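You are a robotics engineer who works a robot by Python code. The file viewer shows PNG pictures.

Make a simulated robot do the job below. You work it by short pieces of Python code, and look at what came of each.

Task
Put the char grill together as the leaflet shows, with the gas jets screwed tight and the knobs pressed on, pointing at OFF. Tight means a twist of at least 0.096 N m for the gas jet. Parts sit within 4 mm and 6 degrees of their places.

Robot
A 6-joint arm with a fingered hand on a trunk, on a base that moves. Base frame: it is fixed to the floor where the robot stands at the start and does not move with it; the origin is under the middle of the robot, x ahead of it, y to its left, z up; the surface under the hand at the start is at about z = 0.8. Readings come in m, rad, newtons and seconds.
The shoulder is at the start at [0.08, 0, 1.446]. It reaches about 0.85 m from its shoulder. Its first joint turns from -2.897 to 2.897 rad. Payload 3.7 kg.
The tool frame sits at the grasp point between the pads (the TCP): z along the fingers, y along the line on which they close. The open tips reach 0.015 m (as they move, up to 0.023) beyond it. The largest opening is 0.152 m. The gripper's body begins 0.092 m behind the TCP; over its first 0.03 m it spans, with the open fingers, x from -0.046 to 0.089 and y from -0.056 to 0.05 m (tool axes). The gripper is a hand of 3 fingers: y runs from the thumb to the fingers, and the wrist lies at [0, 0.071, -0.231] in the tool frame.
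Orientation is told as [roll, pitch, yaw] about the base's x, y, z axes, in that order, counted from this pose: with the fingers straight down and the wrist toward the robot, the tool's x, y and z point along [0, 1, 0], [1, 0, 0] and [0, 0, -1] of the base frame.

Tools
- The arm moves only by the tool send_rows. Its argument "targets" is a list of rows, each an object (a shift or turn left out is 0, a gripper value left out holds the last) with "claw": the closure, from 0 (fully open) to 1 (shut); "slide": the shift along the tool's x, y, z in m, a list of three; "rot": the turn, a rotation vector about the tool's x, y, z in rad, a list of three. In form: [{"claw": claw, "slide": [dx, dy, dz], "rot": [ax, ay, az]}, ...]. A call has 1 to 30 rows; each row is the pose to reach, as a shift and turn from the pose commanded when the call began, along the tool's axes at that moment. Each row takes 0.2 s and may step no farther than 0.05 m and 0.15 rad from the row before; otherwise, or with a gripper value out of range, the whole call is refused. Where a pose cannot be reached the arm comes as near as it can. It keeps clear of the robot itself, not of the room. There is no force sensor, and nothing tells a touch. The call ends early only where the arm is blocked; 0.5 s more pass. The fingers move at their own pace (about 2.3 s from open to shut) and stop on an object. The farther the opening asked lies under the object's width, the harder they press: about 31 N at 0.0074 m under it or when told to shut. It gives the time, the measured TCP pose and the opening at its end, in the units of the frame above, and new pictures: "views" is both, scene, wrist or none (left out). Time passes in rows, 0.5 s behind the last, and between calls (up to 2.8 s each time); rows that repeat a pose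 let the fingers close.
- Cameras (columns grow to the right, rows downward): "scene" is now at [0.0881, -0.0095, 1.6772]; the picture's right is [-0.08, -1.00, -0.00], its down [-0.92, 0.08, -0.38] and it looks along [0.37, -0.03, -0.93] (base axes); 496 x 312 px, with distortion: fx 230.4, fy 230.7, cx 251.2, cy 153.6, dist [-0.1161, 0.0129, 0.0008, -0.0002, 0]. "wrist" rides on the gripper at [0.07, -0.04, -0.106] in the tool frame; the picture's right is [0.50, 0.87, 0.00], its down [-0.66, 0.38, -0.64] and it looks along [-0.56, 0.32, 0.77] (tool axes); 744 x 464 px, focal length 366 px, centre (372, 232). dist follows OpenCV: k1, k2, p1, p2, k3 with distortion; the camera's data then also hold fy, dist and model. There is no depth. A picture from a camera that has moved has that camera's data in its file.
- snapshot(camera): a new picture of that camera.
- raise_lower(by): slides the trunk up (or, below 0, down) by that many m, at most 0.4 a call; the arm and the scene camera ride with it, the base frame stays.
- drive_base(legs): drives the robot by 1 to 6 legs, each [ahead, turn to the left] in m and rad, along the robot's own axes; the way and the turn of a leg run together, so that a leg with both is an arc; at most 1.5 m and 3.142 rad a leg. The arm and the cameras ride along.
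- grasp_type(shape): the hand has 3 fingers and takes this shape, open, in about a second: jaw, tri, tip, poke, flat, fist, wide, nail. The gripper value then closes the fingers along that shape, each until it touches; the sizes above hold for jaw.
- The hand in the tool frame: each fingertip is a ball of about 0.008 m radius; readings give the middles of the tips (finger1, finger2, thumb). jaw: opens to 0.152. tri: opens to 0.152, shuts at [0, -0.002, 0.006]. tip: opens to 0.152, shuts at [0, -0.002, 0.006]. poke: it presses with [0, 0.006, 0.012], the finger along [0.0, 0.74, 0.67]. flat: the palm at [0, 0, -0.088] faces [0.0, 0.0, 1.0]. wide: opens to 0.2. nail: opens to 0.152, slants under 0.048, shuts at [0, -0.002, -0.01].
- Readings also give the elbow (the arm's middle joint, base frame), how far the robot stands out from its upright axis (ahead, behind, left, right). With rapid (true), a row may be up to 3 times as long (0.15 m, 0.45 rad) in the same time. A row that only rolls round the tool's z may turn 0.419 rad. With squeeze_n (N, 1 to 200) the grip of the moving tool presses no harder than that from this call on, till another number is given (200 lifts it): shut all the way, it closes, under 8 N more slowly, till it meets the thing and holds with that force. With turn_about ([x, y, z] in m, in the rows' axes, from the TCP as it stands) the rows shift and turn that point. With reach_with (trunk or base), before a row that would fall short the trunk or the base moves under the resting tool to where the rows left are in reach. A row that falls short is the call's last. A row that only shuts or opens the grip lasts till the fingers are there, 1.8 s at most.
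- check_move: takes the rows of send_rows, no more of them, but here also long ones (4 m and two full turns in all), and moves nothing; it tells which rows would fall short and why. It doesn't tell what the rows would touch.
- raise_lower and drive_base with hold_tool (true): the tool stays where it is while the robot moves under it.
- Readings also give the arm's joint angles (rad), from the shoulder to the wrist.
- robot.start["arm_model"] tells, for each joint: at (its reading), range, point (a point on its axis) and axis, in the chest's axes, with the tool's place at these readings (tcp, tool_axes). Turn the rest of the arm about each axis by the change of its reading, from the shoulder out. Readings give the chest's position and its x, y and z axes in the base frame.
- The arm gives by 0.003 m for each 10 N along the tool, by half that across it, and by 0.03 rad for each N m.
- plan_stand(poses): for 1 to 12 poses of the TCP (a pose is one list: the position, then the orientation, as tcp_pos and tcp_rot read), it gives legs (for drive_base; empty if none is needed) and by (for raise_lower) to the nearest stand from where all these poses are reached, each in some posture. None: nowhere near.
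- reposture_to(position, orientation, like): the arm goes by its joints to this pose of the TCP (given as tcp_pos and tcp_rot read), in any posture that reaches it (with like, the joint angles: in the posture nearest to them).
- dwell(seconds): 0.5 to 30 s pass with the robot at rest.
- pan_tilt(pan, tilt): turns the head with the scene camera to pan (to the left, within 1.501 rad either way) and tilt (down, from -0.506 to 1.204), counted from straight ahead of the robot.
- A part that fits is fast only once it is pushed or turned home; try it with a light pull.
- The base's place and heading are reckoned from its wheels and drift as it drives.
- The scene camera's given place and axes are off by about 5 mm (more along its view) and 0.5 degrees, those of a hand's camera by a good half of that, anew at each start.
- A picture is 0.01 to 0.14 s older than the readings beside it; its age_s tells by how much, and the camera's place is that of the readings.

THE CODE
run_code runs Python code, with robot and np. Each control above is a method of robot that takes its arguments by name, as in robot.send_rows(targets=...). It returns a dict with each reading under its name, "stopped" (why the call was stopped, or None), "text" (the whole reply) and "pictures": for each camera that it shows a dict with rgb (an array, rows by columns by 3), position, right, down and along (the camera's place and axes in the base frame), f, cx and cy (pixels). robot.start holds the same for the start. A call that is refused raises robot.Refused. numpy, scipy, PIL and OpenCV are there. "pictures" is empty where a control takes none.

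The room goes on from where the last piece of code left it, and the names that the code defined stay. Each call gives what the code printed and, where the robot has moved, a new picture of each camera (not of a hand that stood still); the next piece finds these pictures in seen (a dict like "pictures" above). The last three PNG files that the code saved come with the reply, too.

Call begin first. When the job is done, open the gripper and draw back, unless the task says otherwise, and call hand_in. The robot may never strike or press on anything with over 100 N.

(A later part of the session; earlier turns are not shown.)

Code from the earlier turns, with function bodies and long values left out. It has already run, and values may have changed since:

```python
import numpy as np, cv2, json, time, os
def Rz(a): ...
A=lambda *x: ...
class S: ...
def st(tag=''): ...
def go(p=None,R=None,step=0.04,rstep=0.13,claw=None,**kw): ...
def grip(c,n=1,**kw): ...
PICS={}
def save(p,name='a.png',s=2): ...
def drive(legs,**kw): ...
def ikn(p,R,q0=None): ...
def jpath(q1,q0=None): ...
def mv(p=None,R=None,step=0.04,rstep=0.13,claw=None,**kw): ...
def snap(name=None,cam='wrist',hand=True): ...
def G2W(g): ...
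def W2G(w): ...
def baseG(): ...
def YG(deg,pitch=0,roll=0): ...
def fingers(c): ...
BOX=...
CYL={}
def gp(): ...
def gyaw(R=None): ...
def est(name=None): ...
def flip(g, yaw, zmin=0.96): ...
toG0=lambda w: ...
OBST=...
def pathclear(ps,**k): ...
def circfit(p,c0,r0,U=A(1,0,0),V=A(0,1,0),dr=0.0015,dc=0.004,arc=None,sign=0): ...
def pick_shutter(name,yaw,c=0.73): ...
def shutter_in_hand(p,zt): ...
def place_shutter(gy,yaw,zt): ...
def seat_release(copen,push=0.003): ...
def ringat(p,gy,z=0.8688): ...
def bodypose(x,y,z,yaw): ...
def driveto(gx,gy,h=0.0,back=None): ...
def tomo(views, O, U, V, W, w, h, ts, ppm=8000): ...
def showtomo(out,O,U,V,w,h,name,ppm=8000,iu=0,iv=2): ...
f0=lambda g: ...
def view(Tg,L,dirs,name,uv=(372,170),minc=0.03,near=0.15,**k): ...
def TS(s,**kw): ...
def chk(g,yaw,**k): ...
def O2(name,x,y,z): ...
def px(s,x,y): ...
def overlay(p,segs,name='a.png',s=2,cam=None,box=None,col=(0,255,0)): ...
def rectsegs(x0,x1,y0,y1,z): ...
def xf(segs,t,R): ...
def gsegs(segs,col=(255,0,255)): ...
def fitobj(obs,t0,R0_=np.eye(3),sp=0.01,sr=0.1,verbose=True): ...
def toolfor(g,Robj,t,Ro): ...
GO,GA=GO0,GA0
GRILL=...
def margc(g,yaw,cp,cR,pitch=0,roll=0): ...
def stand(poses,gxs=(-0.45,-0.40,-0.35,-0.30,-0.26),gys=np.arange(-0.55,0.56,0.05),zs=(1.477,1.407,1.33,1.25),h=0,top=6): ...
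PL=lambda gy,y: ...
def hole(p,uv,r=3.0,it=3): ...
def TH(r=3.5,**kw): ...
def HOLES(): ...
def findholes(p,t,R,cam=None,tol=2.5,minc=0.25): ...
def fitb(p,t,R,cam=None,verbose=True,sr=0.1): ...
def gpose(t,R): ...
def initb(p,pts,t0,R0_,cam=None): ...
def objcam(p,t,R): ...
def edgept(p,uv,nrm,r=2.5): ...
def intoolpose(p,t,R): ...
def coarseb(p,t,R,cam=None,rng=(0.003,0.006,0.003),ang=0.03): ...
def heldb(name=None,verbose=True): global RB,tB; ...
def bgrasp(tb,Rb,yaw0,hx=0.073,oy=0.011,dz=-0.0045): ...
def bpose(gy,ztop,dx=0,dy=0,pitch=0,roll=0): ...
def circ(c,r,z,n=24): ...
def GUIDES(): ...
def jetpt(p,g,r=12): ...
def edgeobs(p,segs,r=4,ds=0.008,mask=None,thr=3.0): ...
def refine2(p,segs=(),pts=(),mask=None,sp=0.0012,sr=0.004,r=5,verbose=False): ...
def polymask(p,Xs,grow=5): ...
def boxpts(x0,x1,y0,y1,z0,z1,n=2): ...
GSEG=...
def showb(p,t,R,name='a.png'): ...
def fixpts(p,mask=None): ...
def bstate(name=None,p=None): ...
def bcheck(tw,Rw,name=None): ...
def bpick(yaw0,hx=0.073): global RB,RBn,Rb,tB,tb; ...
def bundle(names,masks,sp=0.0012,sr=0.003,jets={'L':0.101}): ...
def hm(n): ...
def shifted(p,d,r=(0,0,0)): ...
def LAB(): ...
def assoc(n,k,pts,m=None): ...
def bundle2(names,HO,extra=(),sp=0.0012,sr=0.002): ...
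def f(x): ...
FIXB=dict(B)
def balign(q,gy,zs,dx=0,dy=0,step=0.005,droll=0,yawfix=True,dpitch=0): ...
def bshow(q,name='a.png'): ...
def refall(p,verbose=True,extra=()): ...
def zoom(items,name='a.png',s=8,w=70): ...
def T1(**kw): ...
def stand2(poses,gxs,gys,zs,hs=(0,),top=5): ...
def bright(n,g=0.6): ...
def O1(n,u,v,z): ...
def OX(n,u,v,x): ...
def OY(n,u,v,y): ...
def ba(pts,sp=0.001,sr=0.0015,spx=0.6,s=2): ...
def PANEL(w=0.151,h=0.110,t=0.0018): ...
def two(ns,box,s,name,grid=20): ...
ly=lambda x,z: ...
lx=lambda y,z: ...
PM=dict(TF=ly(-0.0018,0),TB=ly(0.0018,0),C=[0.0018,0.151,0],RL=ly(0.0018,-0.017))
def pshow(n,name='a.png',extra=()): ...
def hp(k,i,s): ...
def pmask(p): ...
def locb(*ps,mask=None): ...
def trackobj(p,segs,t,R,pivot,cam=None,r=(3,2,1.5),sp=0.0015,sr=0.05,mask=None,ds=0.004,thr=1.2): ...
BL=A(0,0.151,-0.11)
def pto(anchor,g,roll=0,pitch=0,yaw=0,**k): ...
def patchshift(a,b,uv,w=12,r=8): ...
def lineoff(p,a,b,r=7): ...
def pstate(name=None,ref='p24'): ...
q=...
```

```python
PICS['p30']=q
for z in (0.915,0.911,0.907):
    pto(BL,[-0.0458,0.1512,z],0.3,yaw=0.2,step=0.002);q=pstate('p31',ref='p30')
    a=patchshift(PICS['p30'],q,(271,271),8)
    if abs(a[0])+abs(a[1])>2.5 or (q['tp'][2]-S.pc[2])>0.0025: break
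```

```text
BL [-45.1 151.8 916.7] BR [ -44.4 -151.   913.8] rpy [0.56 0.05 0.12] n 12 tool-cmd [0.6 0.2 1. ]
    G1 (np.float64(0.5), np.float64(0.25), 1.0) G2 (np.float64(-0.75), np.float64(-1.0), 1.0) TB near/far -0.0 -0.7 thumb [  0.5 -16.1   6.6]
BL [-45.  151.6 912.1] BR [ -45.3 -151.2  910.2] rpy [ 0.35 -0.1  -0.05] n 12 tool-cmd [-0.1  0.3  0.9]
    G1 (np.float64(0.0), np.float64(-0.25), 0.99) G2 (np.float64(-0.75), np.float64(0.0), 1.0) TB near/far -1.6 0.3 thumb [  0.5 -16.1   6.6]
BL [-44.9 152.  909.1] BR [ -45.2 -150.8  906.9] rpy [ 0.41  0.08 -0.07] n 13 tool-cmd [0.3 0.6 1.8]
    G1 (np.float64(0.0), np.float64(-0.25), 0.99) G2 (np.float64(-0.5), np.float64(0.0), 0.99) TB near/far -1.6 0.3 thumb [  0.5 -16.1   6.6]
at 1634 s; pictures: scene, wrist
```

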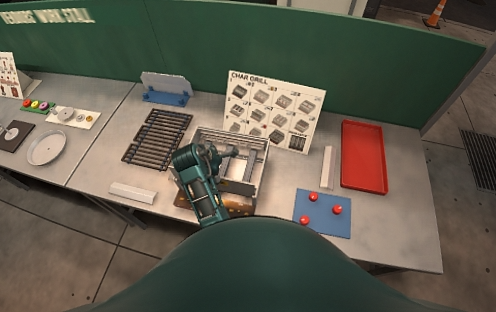

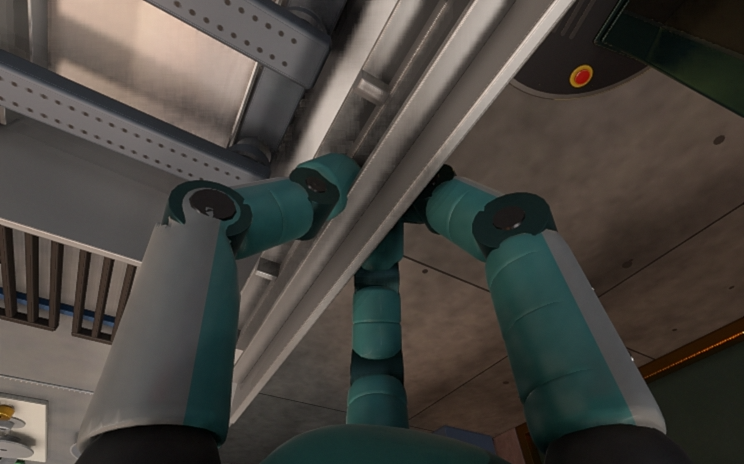

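```python
for z,gx in ((0.900,-0.0442),(0.885,-0.0436),(0.865,-0.0435),(0.845,-0.0435),(0.832,-0.0435)):
    pto(BL,[gx,0.1512,z],0.15,yaw=0.15,step=0.004);q=pstate('p32',ref='p30')
    a=patchshift(PICS['p30'],q,(271,271),8)
    if abs(a[0])+abs(a[1])>3.5 or (q['tp'][2]-S.pc[2])>0.0028: break
```

```text
BL [-44.3 151.2 902. ] BR [ -44.3 -151.6  900.1] rpy [ 0.36  0.15 -0.01] n 12 tool-cmd [-0.3 -0.3  1.5]
    G1 (np.float64(0.0), np.float64(0.0), 1.0) G2 (np.float64(0.25), np.float64(-0.25), 0.99) TB near/far -2.2 0.2 thumb [  0.5 -16.1   6.6]
BL [-44.6 151.5 885.8] BR [ -44.8 -151.3  884. ] rpy [ 0.35  0.03 -0.05] n 11 tool-cmd [-1.5  0.   0.3]
    G1 (np.float64(0.25), np.float64(0.0), 0.99) G2 (np.float64(-0.25), np.float64(0.0), 1.0) TB near/far -2.1 0.3 thumb [  0.5 -16.1   6.6]
BL [-44.2 151.4 868.2] BR [ -44.2 -151.4  866.1] rpy [ 0.41  0.2  -0.01] n 12 tool-cmd [-0.8 -0.2  2.5]
    G1 (np.float64(0.25), np.float64(0.25), 0.99) G2 (np.float64(-0.5), np.float64(-0.75), 0.99) TB near/far -1.7 -0.1 thumb [  0.5 -16.1   6.6]
BL [-44.5 150.9 847. ] BR [ -44.6 -151.8  845.4] rpy [ 0.3   0.17 -0.02] n 14 tool-cmd [-1.2 -0.5  1.6]
    G1 (np.float64(0.0), np.float64(0.0), 0.99) G2 (np.float64(0.0), np.float64(-0.5), 0.99) TB near/far -2.0 0.0 thumb [  0.5 -16.1   6.6]
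BL [-43.9 150.7 834.5] BR [ -43.9 -152.1  832.5] rpy [ 0.38  0.08 -0.01] n 12 tool-cmd [-0.7 -0.8  1.9]
    G1 (np.float64(0.25), np.float64(0.25), 0.99) G2 (np.float64(-0.5), np.float64(-1.0), 1.0) TB near/far -0.5 -0.6 thumb [  0.5 -16.1   6.6]
at 1641 s; pictures: scene, wrist
```

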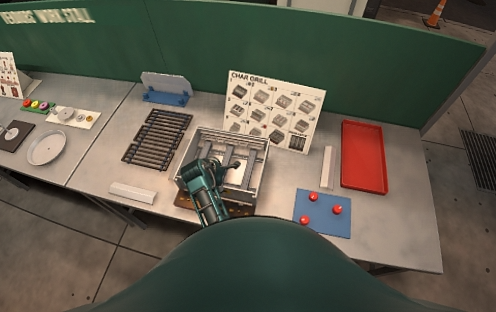

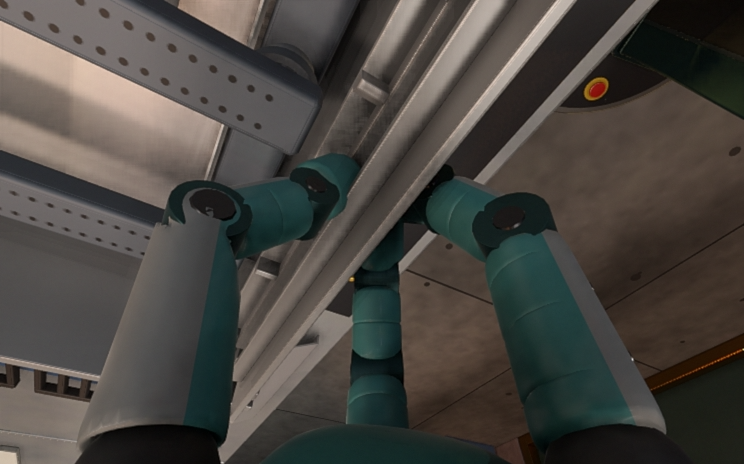

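```python
for z in (0.827,0.824,0.8215):
    pto(BL,[-0.0428,0.1512,z],0.0,yaw=0.1,step=0.002);q=pstate('p33',ref='p30')
    if (q['tp'][2]-S.pc[2])>0.0032: break
```

```text
BL [-44.  150.9 830.6] BR [ -43.9 -151.9  829. ] rpy [0.3  0.17 0.02] n 13 tool-cmd [-1.1 -0.7  2.8]
    G1 (np.float64(0.75), np.float64(0.5), 0.98) G2 (np.float64(0.0), np.float64(-1.0), 1.0) TB near/far -0.0 -0.7 thumb [  0.5 -16.1   6.6]
BL [-44.1 150.3 826. ] BR [ -44.1 -152.5  826.9] rpy [-0.17  0.23 -0.  ] n 12 tool-cmd [-1.2 -0.6  2.4]
    G1 (np.float64(1.0), np.float64(0.5), 0.99) G2 (np.float64(-0.75), np.float64(-0.75), 0.99) TB near/far -0.8 -0.2 thumb [  0.5 -16.1   6.6]
BL [-44.1 150.3 823.9] BR [ -44.  -152.5  824.4] rpy [-0.11  0.22  0.03] n 11 tool-cmd [-1.2 -0.7  2.7]
    G1 (np.float64(1.0), np.float64(0.5), 0.98) G2 (np.float64(-0.5), np.float64(-0.5), 0.99) TB near/far -0.9 -0.1 thumb [  0.5 -16.1   6.6]
at 1643 s; pictures: scene, wrist
```

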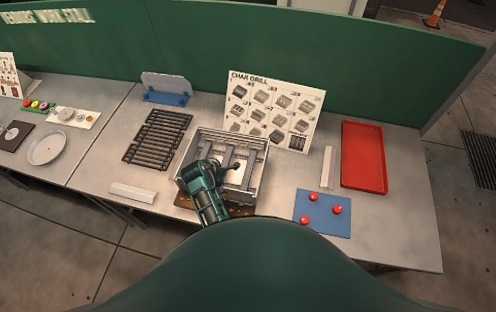

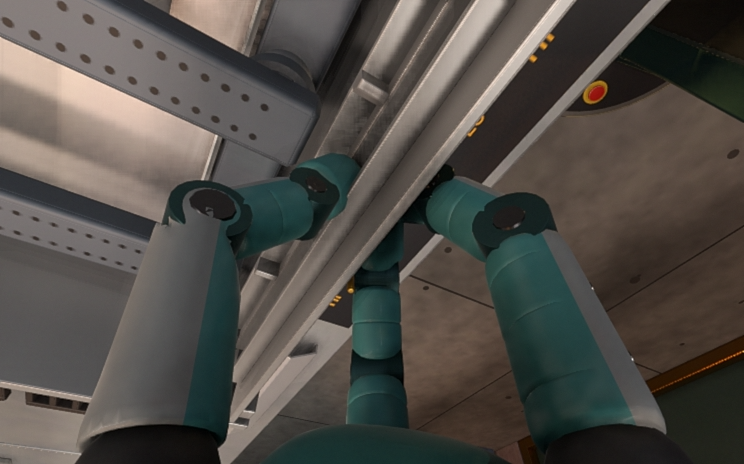

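```python
pto(BL,[-0.0428,0.1512,0.8195],0.0,yaw=0.1,step=0.002);q=pstate('p34',ref='p30')
pto(BL,[-0.0432,0.1510,0.8225],0.0,yaw=0.1,step=0.002)
grip(0.66,2);print(S.tips*1000)
p=est('p35')
go(S.pc+A(0,0,0.075),step=0.015)
mv(G2W([0.02,-0.03,1.0]),YG(175));grip(0.1)
PW=(G2W([-0.0431,0,0.9345]),Rz(GA))
def fixmask(p): return polymask(p,PW[0]+np.array([[x,y,z] for x in (-0.002,0.022) for y in np.linspace(-.151,.151,12) for z in (0,-0.05)])@PW[1].T)
q=refall(est());PICS['pv']=q;overlay(q,xf([v for v in PM.values() if np.ndim(v)==2],*PW)+gsegs(GRILL),'a.png')
```

```text
BL [-43.9 150.  823. ] BR [ -44.  -152.8  823.4] rpy [-0.07  0.12 -0.01] n 11 tool-cmd [-1.2 -1.1  3.7]
    G1 (np.float64(0.5), np.float64(0.0), 0.98) G2 (np.float64(-1.0), np.float64(0.0), 1.0) TB near/far -2.1 0.3 thumb [  0.5 -16.1   6.6]
[[ 29.8  16.9   6. ]
 [-30.1  17.4   5.7]
 [  0.3 -35.2   5.9]]
refine2 (11, 0) [ 1.   0.5 -0.2] [-0.05  0.04  0.07]
at 1651 s; pictures: scene, wrist, a.png
```

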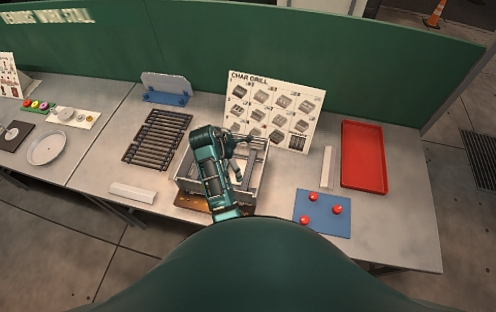

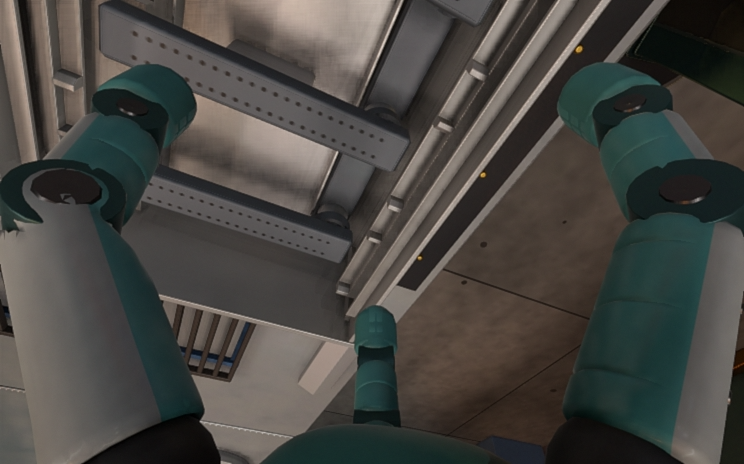

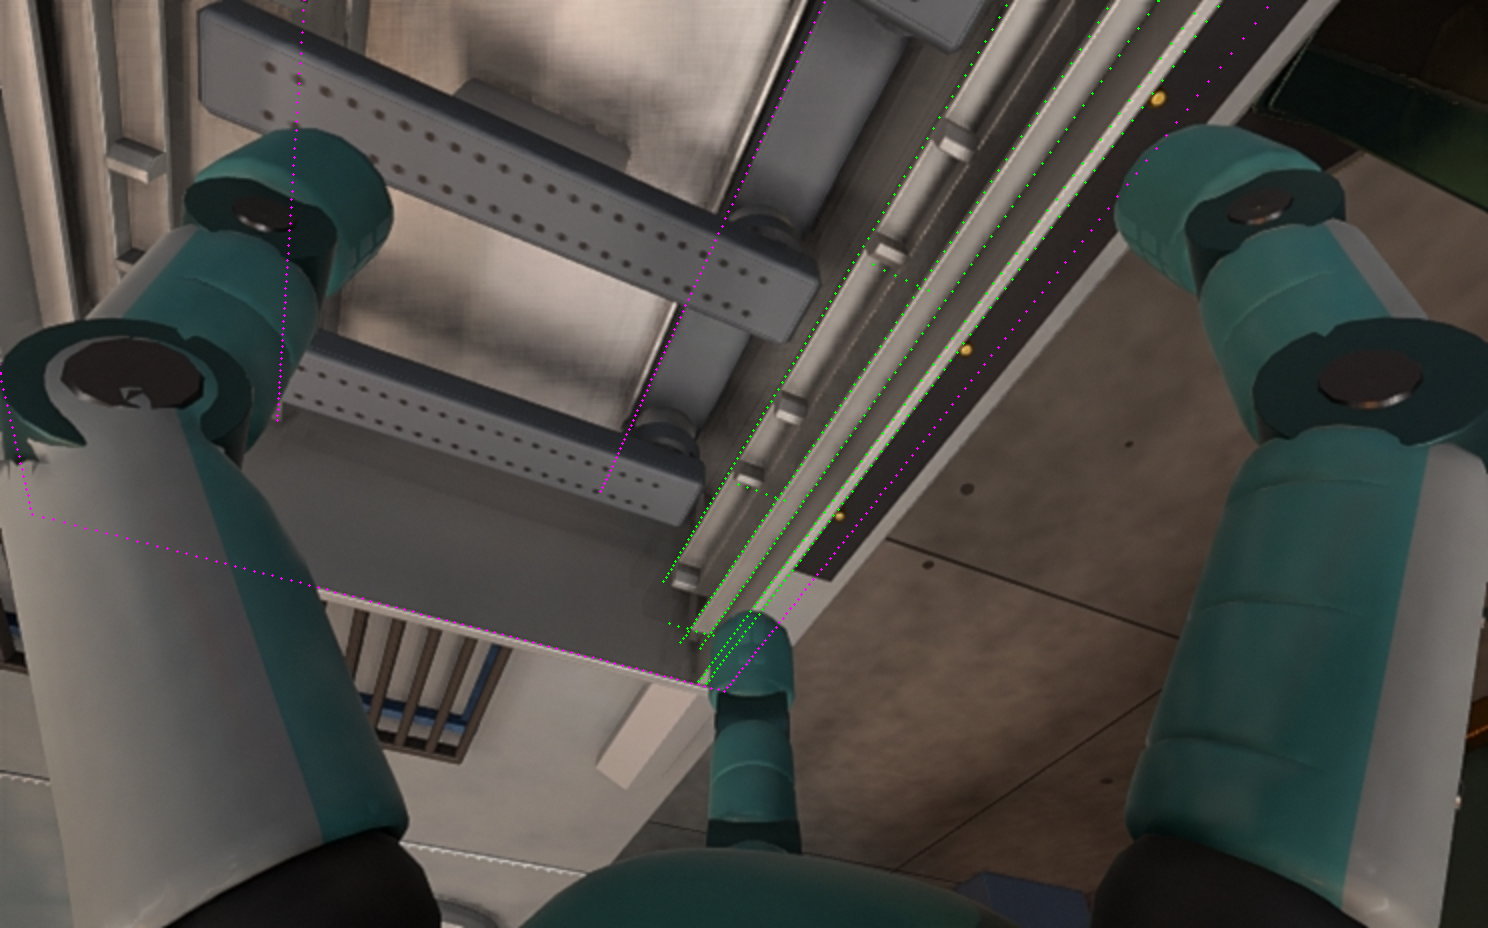

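```python
BOX['panel']=([-0.045,-0.152,0.8],[-0.032,0.152,0.9345])
for c in (0.5,0.45,0.4,0.35,0.3,0.2,0.1,0.0):
    F=fingers(c);i=np.argmin([F[18*k:18*k+18,1].mean() for k in range(3)]);T=F[18*i:18*i+18][:,1:]*1000
    print(c,'tip',T[17].round(0),'DIP',T[11].round(0),'knuckle',T[5].round(0),'base',T[0].round(0))
PR=lambda gy,y:[((0.078,gy,0.903),y),((0.078,gy,0.98),y)]
GX=(-0.45,-0.40,-0.35,-0.30,-0.26)
print('r3->L',stand([((0.207,-0.445,0.815),-90),((0.207,-0.445,0.88),-90)]+PR(0.08,-90),gxs=GX,zs=(1.47,1.40,1.33)))
print('r3->R',stand([((0.207,-0.415,0.815),90),((0.207,-0.415,0.88),90)]+PR(-0.08,90),gxs=GX,zs=(1.47,1.40,1.33)))
print('r1->R',stand([((0.0975,0.227,0.815),90),((0.0975,0.227,0.97),90)]+PR(-0.08,90),gxs=GX,zs=(1.47,1.40,1.33)))
print('r2->M',stand([((-0.12,0.369,0.815),180),((-0.12,0.369,0.88),180)]+PR(0.02,90),gxs=GX+(-0.5,),zs=(1.47,1.40,1.33)))
```

```text
0.5 tip [-45.   6.] DIP [-56. -14.] knuckle [-63. -47.] base [-36. -97.]
0.45 tip [-49.   6.] DIP [-60. -15.] knuckle [-65. -48.] base [-36. -97.]
0.4 tip [-53.   6.] DIP [-63. -16.] knuckle [-66. -48.] base [-36. -97.]
0.35 tip [-57.   6.] DIP [-66. -16.] knuckle [-68. -49.] base [-36. -97.]
0.3 tip [-61.   6.] DIP [-69. -17.] knuckle [-70. -50.] base [-36. -97.]
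0.2 tip [-69.   6.] DIP [-72. -18.] knuckle [-69. -50.] base [-36. -97.]
0.1 tip [-77.   6.] DIP [-75. -18.] knuckle [-69. -50.] base [-36. -97.]
0.0 tip [-84.   6.] DIP [-78. -19.] knuckle [-68. -50.] base [-36. -97.]
r3->L [(0.29, -0.26, -0.4, 1.47), (0.28, -0.35, -0.4, 1.4), (0.25, -0.26, -0.35, 1.47), (0.21, -0.3, -0.45, 1.4), (0.15, -0.3, -0.4, 1.4), (0.14, -0.26, -0.45, 1.4)]
r3->R [(-0.01, -0.26, -0.55, 1.33), (-0.01, -0.3, -0.35, 1.47), (-0.02, -0.26, -0.4, 1.47), (-0.02, -0.26, -0.4, 1.33), (-0.02, -0.3, -0.45, 1.33), (-0.04, -0.35, -0.4, 1.4)]
r1->R [(0.34, -0.26, 0.4, 1.47), (0.27, -0.35, 0.35, 1.47), (0.25, -0.3, 0.35, 1.47), (0.24, -0.26, 0.35, 1.47), (0.22, -0.26, 0.45, 1.4), (0.18, -0.35, 0.3, 1.47)]
r2->M [(0.52, -0.45, 0.25, 1.47), (0.49, -0.35, 0.3, 1.47), (0.48, -0.3, 0.45, 1.47), (0.46, -0.3, 0.3, 1.47), (0.46, -0.4, 0.25, 1.47), (0.45, -0.26, 0.3, 1.47)]
at 1651 s; pictures: none, as the robot has not moved
```

```python
import inspect
names="YG gyaw gp mv go rel send pathok grip shape lift drive driveto turnto baseG chestat ikn marg margc stand stand2 jmove flip envclear pathclear clear settle est snap save crop strip zoom two bright overlay rectsegs xf gsegs circ LAB topmap rect toolcam objcam px tri ba fitobj gpose intoolpose toolfor loc locb fitG findlm refall refine2 fixpts shifted polymask boxpts patchshift lineoff edgeobs hole seat_release fingers hp G2W W2G GD".split()
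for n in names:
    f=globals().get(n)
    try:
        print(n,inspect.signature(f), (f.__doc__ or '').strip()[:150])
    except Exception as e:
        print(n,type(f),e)
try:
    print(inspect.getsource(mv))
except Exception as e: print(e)
print(BOX); print(CYL); print(OBST)
print(baseG(),S.pc,gp(),gyaw())
```

```text
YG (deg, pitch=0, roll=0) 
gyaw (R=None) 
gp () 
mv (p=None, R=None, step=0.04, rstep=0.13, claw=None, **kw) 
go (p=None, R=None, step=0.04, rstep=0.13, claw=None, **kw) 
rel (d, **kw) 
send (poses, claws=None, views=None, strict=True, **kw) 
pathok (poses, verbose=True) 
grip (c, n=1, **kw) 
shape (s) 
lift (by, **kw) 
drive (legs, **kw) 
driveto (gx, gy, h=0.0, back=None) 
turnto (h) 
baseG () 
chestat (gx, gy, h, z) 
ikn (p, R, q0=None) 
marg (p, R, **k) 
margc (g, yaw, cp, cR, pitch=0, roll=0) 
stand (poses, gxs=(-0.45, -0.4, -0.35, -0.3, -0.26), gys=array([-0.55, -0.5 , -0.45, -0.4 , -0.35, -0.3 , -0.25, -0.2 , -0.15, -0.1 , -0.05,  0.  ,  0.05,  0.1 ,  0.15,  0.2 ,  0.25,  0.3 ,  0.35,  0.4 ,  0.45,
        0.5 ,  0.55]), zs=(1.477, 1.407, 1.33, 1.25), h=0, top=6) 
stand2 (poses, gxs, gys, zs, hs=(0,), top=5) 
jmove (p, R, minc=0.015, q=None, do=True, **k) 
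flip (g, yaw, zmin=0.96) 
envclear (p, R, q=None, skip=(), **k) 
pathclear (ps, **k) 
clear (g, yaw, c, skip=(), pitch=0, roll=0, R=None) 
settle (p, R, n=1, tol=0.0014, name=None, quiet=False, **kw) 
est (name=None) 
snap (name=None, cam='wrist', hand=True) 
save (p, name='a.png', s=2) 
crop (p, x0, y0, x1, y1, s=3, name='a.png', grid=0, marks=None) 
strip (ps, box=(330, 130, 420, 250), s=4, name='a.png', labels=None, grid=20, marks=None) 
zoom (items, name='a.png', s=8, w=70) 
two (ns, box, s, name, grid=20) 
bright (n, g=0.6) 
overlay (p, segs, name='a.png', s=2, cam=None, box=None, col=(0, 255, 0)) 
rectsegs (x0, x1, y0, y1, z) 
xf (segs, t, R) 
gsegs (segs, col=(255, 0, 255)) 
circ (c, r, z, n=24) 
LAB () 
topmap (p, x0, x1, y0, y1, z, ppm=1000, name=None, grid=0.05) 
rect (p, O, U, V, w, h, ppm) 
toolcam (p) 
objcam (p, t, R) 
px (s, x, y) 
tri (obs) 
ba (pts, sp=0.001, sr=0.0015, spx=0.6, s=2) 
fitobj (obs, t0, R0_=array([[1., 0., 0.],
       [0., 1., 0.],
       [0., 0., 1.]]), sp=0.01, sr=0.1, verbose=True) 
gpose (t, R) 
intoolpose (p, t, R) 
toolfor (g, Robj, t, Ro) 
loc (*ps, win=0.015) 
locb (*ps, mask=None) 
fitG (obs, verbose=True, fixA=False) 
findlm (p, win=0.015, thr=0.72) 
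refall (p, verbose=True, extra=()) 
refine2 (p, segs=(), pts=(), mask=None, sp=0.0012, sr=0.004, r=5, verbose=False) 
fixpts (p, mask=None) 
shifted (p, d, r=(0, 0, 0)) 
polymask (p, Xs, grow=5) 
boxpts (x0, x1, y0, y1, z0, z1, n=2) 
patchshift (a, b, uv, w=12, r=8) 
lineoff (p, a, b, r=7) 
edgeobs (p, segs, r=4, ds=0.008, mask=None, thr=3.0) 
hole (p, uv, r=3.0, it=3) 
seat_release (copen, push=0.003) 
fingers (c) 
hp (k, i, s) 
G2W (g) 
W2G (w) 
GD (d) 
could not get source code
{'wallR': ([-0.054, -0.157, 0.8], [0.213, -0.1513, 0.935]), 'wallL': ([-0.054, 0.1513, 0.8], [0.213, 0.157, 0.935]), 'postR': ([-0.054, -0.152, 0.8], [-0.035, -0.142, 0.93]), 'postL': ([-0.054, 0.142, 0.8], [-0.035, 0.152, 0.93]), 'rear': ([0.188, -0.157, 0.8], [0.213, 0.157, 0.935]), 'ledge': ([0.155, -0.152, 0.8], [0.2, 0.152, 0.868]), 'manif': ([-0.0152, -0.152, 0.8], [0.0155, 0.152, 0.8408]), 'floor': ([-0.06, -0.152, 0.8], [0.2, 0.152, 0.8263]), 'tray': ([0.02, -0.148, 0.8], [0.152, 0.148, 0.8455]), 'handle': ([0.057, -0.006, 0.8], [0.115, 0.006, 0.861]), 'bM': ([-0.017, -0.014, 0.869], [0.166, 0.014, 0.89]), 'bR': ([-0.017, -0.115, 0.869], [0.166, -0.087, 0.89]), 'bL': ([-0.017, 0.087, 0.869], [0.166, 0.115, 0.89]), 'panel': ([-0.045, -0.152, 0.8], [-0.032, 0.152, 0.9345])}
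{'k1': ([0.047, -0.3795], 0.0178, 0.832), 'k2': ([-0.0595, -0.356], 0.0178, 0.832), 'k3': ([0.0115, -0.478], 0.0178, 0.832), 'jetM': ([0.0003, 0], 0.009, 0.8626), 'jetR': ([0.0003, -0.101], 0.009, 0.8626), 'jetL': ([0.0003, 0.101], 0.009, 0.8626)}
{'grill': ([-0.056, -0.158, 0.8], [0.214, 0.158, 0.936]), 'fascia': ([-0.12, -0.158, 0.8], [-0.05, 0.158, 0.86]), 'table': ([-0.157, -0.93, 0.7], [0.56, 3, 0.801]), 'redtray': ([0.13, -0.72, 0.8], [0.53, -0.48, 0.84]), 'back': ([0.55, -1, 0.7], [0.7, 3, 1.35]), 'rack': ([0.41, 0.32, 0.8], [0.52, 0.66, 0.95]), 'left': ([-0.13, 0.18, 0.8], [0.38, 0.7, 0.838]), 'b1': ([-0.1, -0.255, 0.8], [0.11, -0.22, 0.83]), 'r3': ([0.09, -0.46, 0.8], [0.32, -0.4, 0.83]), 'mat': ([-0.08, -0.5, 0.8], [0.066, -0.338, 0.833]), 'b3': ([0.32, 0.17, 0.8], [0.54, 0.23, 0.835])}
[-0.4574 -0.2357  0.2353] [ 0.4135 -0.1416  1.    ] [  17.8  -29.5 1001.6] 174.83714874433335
at 1651 s; pictures: none, as the robot has not moved
```

```python
print(list(PICS.keys())[-40:])
r=robot.snapshot(camera='scene'); 
pic=r['pictures']['scene']
from PIL import Image
Image.fromarray(pic['rgb']).resize((992*3//2,624*3//2),Image.LANCZOS).save('sc.png')
p=snap('now'); save(p,'w.png',2)
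import dis
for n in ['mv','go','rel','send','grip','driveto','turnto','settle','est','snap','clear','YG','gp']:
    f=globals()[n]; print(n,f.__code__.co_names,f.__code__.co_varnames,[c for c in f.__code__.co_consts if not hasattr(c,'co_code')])
import os; print(os.getcwd(), os.listdir('.')[:100])
```

```text
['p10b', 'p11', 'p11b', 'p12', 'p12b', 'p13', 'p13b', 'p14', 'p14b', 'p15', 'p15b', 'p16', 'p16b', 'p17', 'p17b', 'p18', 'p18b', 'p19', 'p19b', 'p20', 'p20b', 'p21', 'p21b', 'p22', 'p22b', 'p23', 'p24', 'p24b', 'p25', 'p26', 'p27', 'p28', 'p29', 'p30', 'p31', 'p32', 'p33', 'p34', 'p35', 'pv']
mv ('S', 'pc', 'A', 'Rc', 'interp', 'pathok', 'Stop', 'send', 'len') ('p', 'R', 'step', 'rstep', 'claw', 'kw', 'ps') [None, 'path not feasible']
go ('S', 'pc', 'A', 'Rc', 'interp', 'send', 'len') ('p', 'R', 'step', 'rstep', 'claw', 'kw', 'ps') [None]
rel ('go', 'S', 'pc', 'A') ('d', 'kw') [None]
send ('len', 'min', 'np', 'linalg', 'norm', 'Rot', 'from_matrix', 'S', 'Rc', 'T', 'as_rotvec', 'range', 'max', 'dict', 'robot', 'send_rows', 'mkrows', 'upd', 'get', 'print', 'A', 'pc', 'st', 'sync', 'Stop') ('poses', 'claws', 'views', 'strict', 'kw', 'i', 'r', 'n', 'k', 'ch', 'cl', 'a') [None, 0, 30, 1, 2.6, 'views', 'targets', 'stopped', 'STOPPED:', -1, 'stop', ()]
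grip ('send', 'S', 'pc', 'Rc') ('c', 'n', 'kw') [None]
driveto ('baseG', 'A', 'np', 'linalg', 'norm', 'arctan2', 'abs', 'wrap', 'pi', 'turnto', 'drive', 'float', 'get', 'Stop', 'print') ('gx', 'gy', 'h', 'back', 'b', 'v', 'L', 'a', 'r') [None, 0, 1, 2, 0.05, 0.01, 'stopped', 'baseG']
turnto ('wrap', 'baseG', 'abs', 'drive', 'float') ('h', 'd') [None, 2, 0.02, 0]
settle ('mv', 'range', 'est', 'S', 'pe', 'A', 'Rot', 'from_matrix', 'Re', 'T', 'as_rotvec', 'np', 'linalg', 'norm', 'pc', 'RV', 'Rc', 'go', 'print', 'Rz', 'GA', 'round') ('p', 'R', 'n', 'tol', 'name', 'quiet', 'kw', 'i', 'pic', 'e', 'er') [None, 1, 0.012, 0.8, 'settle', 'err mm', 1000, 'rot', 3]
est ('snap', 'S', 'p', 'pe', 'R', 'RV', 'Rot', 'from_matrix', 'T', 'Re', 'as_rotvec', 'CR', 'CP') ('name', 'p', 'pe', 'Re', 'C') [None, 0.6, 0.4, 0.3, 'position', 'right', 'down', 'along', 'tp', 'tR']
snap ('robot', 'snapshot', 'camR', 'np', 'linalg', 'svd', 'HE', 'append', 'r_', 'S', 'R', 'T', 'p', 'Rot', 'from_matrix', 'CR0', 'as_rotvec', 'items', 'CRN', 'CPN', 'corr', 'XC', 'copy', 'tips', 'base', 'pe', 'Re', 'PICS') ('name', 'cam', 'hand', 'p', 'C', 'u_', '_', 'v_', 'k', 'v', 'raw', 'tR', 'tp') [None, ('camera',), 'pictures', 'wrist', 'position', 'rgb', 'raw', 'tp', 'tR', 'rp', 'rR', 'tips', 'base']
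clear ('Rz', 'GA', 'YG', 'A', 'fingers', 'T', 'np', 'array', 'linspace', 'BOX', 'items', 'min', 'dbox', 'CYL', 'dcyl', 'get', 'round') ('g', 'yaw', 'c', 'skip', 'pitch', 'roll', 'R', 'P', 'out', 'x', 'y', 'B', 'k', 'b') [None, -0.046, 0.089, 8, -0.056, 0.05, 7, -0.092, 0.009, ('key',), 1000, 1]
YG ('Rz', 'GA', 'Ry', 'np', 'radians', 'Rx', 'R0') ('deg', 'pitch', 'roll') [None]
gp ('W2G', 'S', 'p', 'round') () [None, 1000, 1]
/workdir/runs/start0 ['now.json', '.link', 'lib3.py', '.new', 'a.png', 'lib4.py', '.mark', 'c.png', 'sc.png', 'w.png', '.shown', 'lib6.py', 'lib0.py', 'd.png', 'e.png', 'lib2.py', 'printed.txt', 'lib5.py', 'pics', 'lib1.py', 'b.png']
at 1651 s; pictures: sc.png, w.png
```

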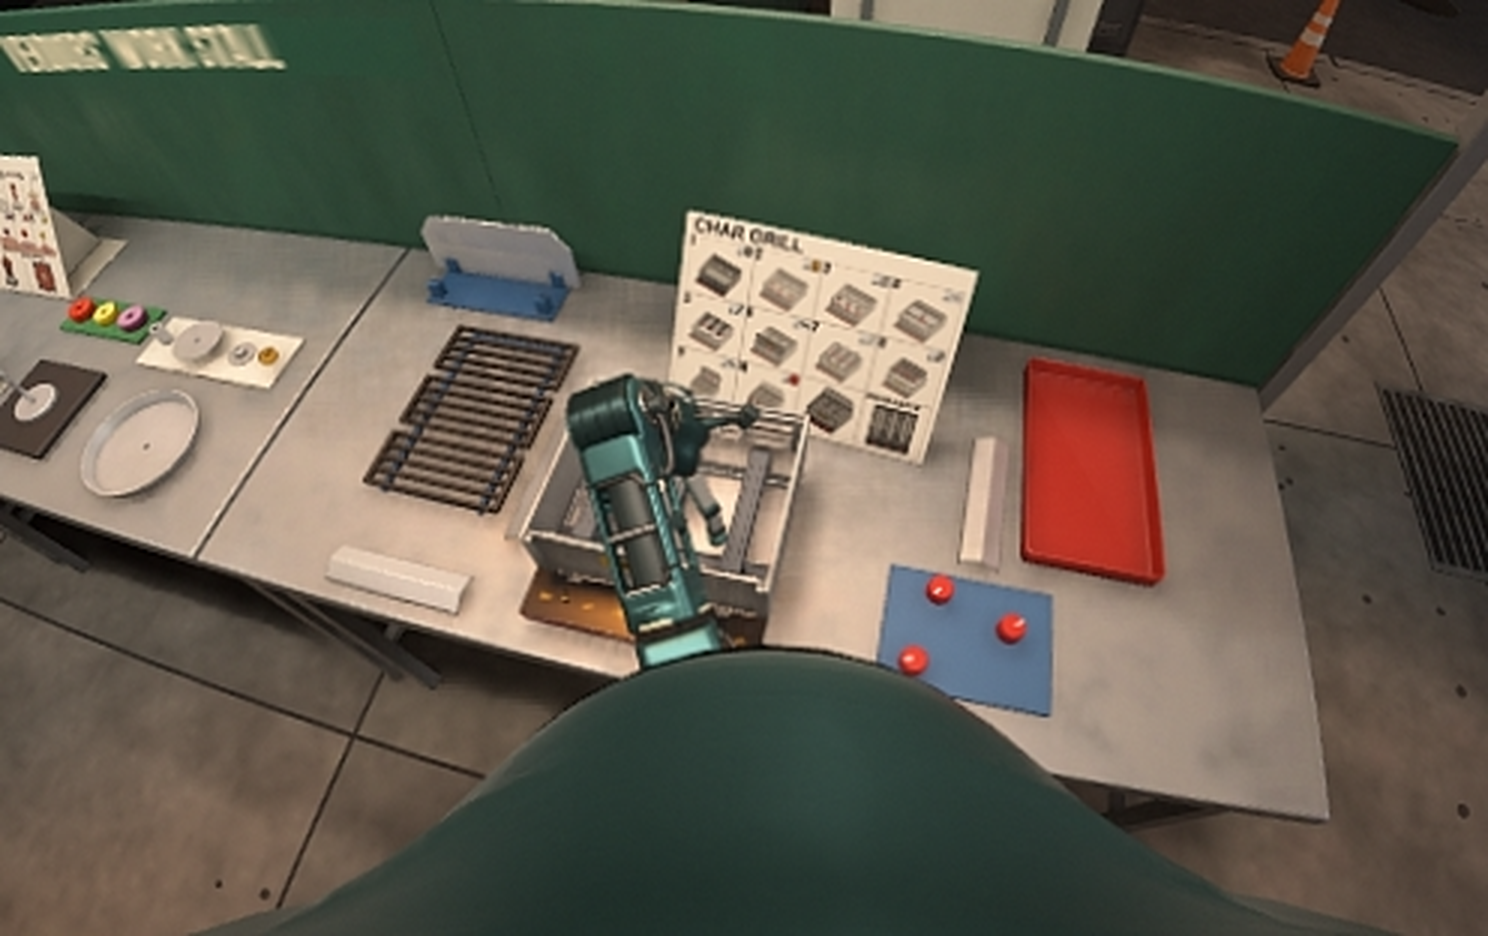

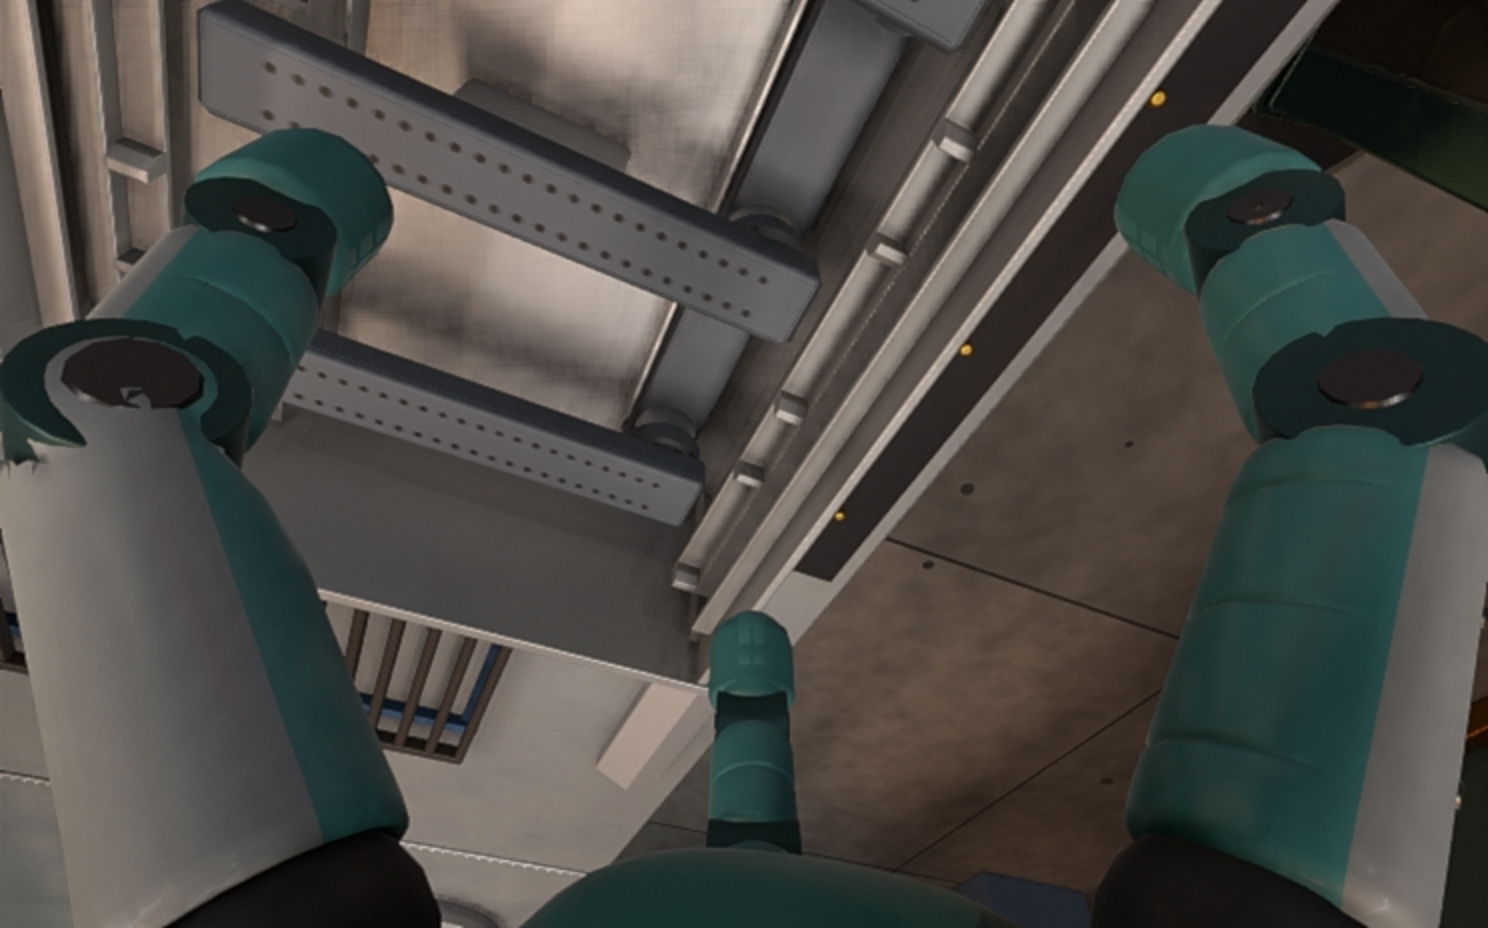

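```python
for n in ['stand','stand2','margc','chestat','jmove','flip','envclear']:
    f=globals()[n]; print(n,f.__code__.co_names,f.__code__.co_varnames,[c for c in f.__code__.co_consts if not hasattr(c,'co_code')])
gys=np.arange(-0.6,0.41,0.05)
for yaw in (90,-90):
  for ty in (0.101,-0.101):
    P=[((0.208,-0.43,0.8145),yaw),((0.208,-0.43,0.97),yaw),((0.078,ty,0.97),yaw),((0.078,ty,0.903),yaw)]
    print('yaw',yaw,'ty',ty)
    r=stand2(P,(-0.4,-0.35,-0.3,-0.26),gys,(1.47,1.40,1.33,1.25),hs=(0,-0.4,0.4),top=4)
    print(r)
```

```text
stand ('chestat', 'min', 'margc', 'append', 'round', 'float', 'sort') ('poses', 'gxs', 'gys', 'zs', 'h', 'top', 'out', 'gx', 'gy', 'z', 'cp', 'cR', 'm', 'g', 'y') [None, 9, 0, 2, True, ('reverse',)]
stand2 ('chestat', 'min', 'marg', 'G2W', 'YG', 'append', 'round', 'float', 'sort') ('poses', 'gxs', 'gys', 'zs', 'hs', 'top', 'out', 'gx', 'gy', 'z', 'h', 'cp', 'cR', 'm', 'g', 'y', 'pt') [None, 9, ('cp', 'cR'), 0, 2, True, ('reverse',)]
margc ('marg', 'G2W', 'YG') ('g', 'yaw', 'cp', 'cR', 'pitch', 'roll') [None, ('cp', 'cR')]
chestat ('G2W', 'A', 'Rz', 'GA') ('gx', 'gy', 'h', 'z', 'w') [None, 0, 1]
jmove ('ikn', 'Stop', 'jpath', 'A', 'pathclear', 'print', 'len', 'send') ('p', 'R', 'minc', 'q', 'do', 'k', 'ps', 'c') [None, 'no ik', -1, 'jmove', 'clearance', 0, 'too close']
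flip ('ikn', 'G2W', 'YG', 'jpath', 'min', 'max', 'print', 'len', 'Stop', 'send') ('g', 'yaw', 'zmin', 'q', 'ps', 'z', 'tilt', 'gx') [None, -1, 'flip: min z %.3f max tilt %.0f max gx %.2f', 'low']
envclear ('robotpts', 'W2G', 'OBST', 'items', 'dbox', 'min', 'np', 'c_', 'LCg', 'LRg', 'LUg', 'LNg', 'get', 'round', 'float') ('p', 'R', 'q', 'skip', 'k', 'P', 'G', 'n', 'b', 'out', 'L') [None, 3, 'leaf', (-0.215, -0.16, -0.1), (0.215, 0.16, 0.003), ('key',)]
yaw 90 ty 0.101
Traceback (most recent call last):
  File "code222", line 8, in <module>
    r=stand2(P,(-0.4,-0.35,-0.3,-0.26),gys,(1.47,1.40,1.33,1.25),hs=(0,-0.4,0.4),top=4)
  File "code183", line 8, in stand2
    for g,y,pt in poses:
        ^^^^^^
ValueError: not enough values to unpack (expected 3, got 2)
at 1651 s; pictures: none, as the robot has not moved
```

```python
for yaw in (90,-90):
  for ty in (0.101,-0.101):
    P=[((0.208,-0.43,0.8145),yaw,0),((0.208,-0.43,0.97),yaw,0),((0.078,ty,0.97),yaw,0),((0.078,ty,0.903),yaw,0)]
    print('yaw',yaw,'ty',ty)
    r=stand2(P,(-0.4,-0.35,-0.3,-0.26),gys,(1.47,1.40,1.33,1.25),hs=(0,-0.4,0.4),top=4)
    print(r)
```

```text
yaw 90 ty 0.101
[(-0.0, -0.26, -0.55, 1.47, 0.4), (-0.0, -0.3, -0.3, 1.33, 0), (-0.0, -0.3, -0.4, 1.25, -0.4), (-0.01, -0.26, -0.2, 1.25, 0.4)]
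yaw 90 ty -0.101
[(-0.0, -0.26, -0.55, 1.47, 0.4), (-0.0, -0.3, -0.3, 1.33, 0), (-0.0, -0.3, -0.4, 1.25, -0.4), (-0.01, -0.26, -0.2, 1.25, 0.4)]
yaw -90 ty 0.101
[(0.04, -0.26, -0.4, 1.47, 0), (0.03, -0.26, -0.35, 1.47, -0.4), (0.02, -0.26, -0.4, 1.47, 0.4), (-0.0, -0.26, -0.3, 1.33, 0)]
yaw -90 ty -0.101
[(0.36, -0.26, -0.6, 1.47, 0), (0.33, -0.26, -0.55, 1.47, -0.4), (0.32, -0.3, -0.55, 1.47, 0), (0.31, -0.26, -0.6, 1.47, 0.4)]
at 1651 s; pictures: none, as the robot has not moved
```

```python
mv(G2W((-0.02,-0.13,1.09)),YG(150))
print(S.q.round(2),S.cp)
for g,yaw in [((-0.02,-0.13,1.09),-115),((-0.02,-0.13,1.09),-125),((-0.04,-0.2,1.09),-125)]:
    q=ikn(G2W(g),YG(yaw))
    if q is None: print('none');continue
    ps=jpath(q)
    print(g,yaw,q.round(2),len(ps),'minz',min(p[2] for p,_ in ps),'maxgx',max(W2G(p)[0] for p,_ in ps),pathclear(ps))
```

```text
[-0.17  0.27  0.    2.17 -0.58 -1.92 -2.56] [-0.0017 -0.458   1.4636]
(-0.02, -0.13, 1.09) -115 [ 0.16  0.29  0.    2.13  0.65 -1.95  2.48] 40 minz 1.0894946714450602 maxgx 0.12027019043021983 (0.129, 'grill')
(-0.02, -0.13, 1.09) -125 [ 0.13  0.27  0.    2.17  0.54 -1.89  2.6 ] 42 minz 1.0896773660173649 maxgx 0.12272228182173421 (0.129, 'grill')
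(-0.04, -0.2, 1.09) -125 [ 0.36  0.22  0.    2.24  0.67 -1.99  2.49] 42 minz 1.089501018882887 maxgx 0.11375532326621968 (0.131, 'grill')
at 1652 s; pictures: scene, wrist
```

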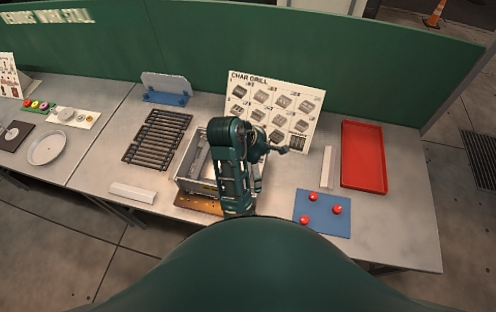

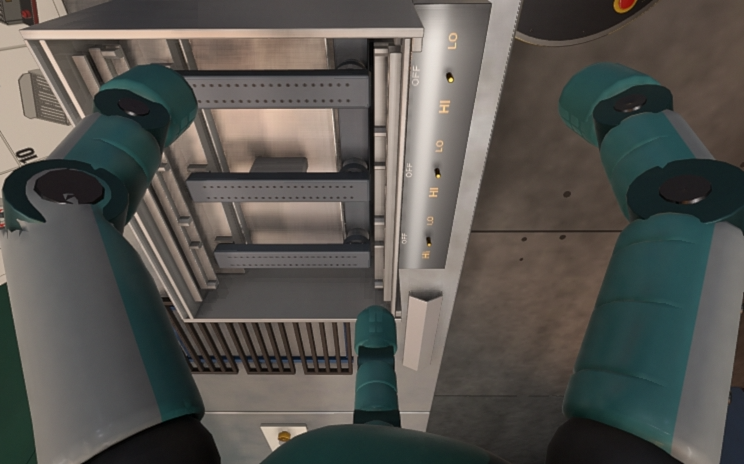

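```python
flip((-0.02,-0.13,1.09),-115)
st()
driveto(-0.45,-0.43,0.0,back=False)
drive([[0.185,0]])
print(baseG(),gp(),gyaw(),S.cp)
```

```text
flip: min z 1.073 max tilt 69 max gx 0.12 40
 t=1661 p [ 0.396  -0.2486  1.0904] rpy [-0.002  0.    -1.777] w=0.1369 err(mm) [-1.8 -0.5  0.4] rot [ 0.     0.002 -0.004] q [ 0.15  0.29  0.    2.14  0.64 -1.95  2.49] stop None
base [-0.0005 -0.4572 -1.375 ] None
base [ 0.0354 -0.6487 -1.375 ] None
base [ 0.0325 -0.6495  0.275 ] None
baseG [-0.4683 -0.4359  0.0413]
base [ 0.2124 -0.5975  0.278 ] None
[-0.2812 -0.427   0.0443] [ 169.7 -402.3 1089.8] -126.20549413670496 [ 0.2154 -0.5961  1.4638]
at 1674 s; pictures: scene, wrist
```

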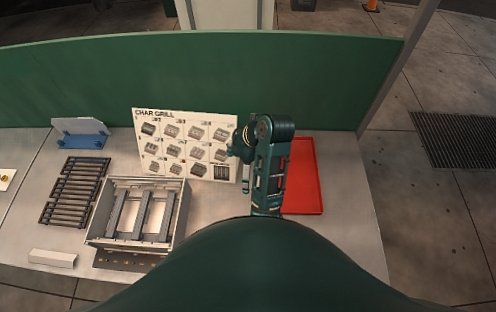

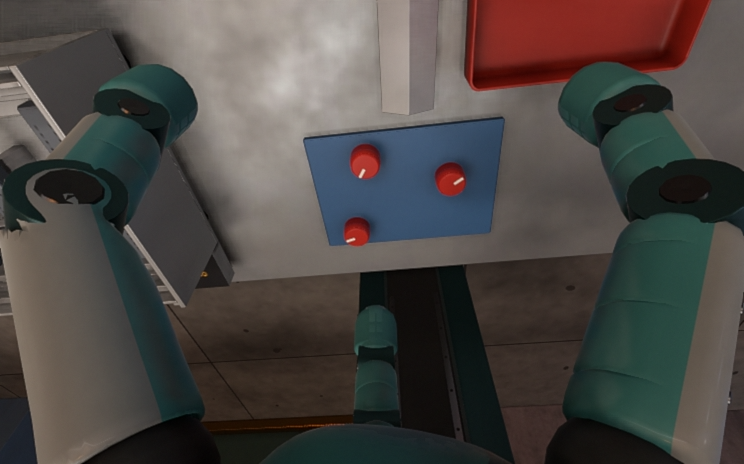

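```python
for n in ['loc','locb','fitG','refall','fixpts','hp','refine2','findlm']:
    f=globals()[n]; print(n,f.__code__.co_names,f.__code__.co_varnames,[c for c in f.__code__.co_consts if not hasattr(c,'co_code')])
print(FIXB)
mv(G2W((0.09,-0.15,1.09)),YG(-95))
mv(G2W((0.09,-0.04,1.02)),YG(-80))
p=est('r0'); st()
overlay(p,gsegs(GRILL) if False else GSEG,'a.png',2)
```

```text
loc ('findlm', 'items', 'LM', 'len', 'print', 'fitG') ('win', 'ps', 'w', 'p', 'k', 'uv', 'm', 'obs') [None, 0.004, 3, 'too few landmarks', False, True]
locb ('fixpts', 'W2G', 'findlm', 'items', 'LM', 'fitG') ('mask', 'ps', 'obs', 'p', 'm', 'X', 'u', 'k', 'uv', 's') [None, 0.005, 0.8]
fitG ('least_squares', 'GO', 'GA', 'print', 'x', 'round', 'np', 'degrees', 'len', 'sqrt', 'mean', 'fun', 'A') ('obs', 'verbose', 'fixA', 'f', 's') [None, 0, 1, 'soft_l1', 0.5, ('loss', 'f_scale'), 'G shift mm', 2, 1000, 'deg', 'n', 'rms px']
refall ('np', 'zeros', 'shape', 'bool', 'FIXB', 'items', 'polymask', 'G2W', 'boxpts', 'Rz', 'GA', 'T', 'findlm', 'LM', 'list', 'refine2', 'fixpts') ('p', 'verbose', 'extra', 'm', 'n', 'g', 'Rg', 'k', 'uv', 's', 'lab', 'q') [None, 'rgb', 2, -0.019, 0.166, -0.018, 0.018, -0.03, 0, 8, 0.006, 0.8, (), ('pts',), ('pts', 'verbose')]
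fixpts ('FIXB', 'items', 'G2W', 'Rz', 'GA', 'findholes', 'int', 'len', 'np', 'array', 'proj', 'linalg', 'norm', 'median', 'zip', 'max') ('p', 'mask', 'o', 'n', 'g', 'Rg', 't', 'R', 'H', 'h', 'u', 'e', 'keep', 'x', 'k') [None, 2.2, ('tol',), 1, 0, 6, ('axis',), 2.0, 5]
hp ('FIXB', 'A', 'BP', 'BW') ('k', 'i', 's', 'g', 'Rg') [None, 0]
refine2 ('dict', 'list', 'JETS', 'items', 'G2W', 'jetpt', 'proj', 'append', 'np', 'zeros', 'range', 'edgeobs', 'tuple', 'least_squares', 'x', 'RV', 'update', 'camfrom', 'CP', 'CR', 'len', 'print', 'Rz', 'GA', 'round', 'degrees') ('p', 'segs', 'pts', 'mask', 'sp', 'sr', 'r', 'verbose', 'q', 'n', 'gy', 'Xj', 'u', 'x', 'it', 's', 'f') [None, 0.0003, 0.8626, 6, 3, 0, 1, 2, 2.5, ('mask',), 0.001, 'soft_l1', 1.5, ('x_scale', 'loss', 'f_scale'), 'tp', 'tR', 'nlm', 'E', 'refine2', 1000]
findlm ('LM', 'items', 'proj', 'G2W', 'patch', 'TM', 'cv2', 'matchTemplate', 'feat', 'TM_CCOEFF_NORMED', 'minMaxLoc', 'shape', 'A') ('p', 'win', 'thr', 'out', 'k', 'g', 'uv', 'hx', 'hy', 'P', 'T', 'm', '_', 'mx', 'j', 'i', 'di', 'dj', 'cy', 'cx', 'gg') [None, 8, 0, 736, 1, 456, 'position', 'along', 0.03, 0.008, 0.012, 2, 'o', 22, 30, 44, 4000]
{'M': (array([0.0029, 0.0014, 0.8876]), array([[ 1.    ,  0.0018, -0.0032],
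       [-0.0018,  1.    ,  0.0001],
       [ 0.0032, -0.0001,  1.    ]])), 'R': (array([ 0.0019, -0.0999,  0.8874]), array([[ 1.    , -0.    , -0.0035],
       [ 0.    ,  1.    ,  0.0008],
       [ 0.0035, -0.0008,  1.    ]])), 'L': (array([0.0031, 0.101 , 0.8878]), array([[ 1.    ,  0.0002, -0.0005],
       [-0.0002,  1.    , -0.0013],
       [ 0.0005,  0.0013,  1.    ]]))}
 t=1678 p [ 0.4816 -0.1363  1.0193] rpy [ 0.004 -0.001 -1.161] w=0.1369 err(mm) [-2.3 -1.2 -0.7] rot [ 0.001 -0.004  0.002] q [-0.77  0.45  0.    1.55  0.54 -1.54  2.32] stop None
at 1678 s; pictures: scene, wrist, a.png
```

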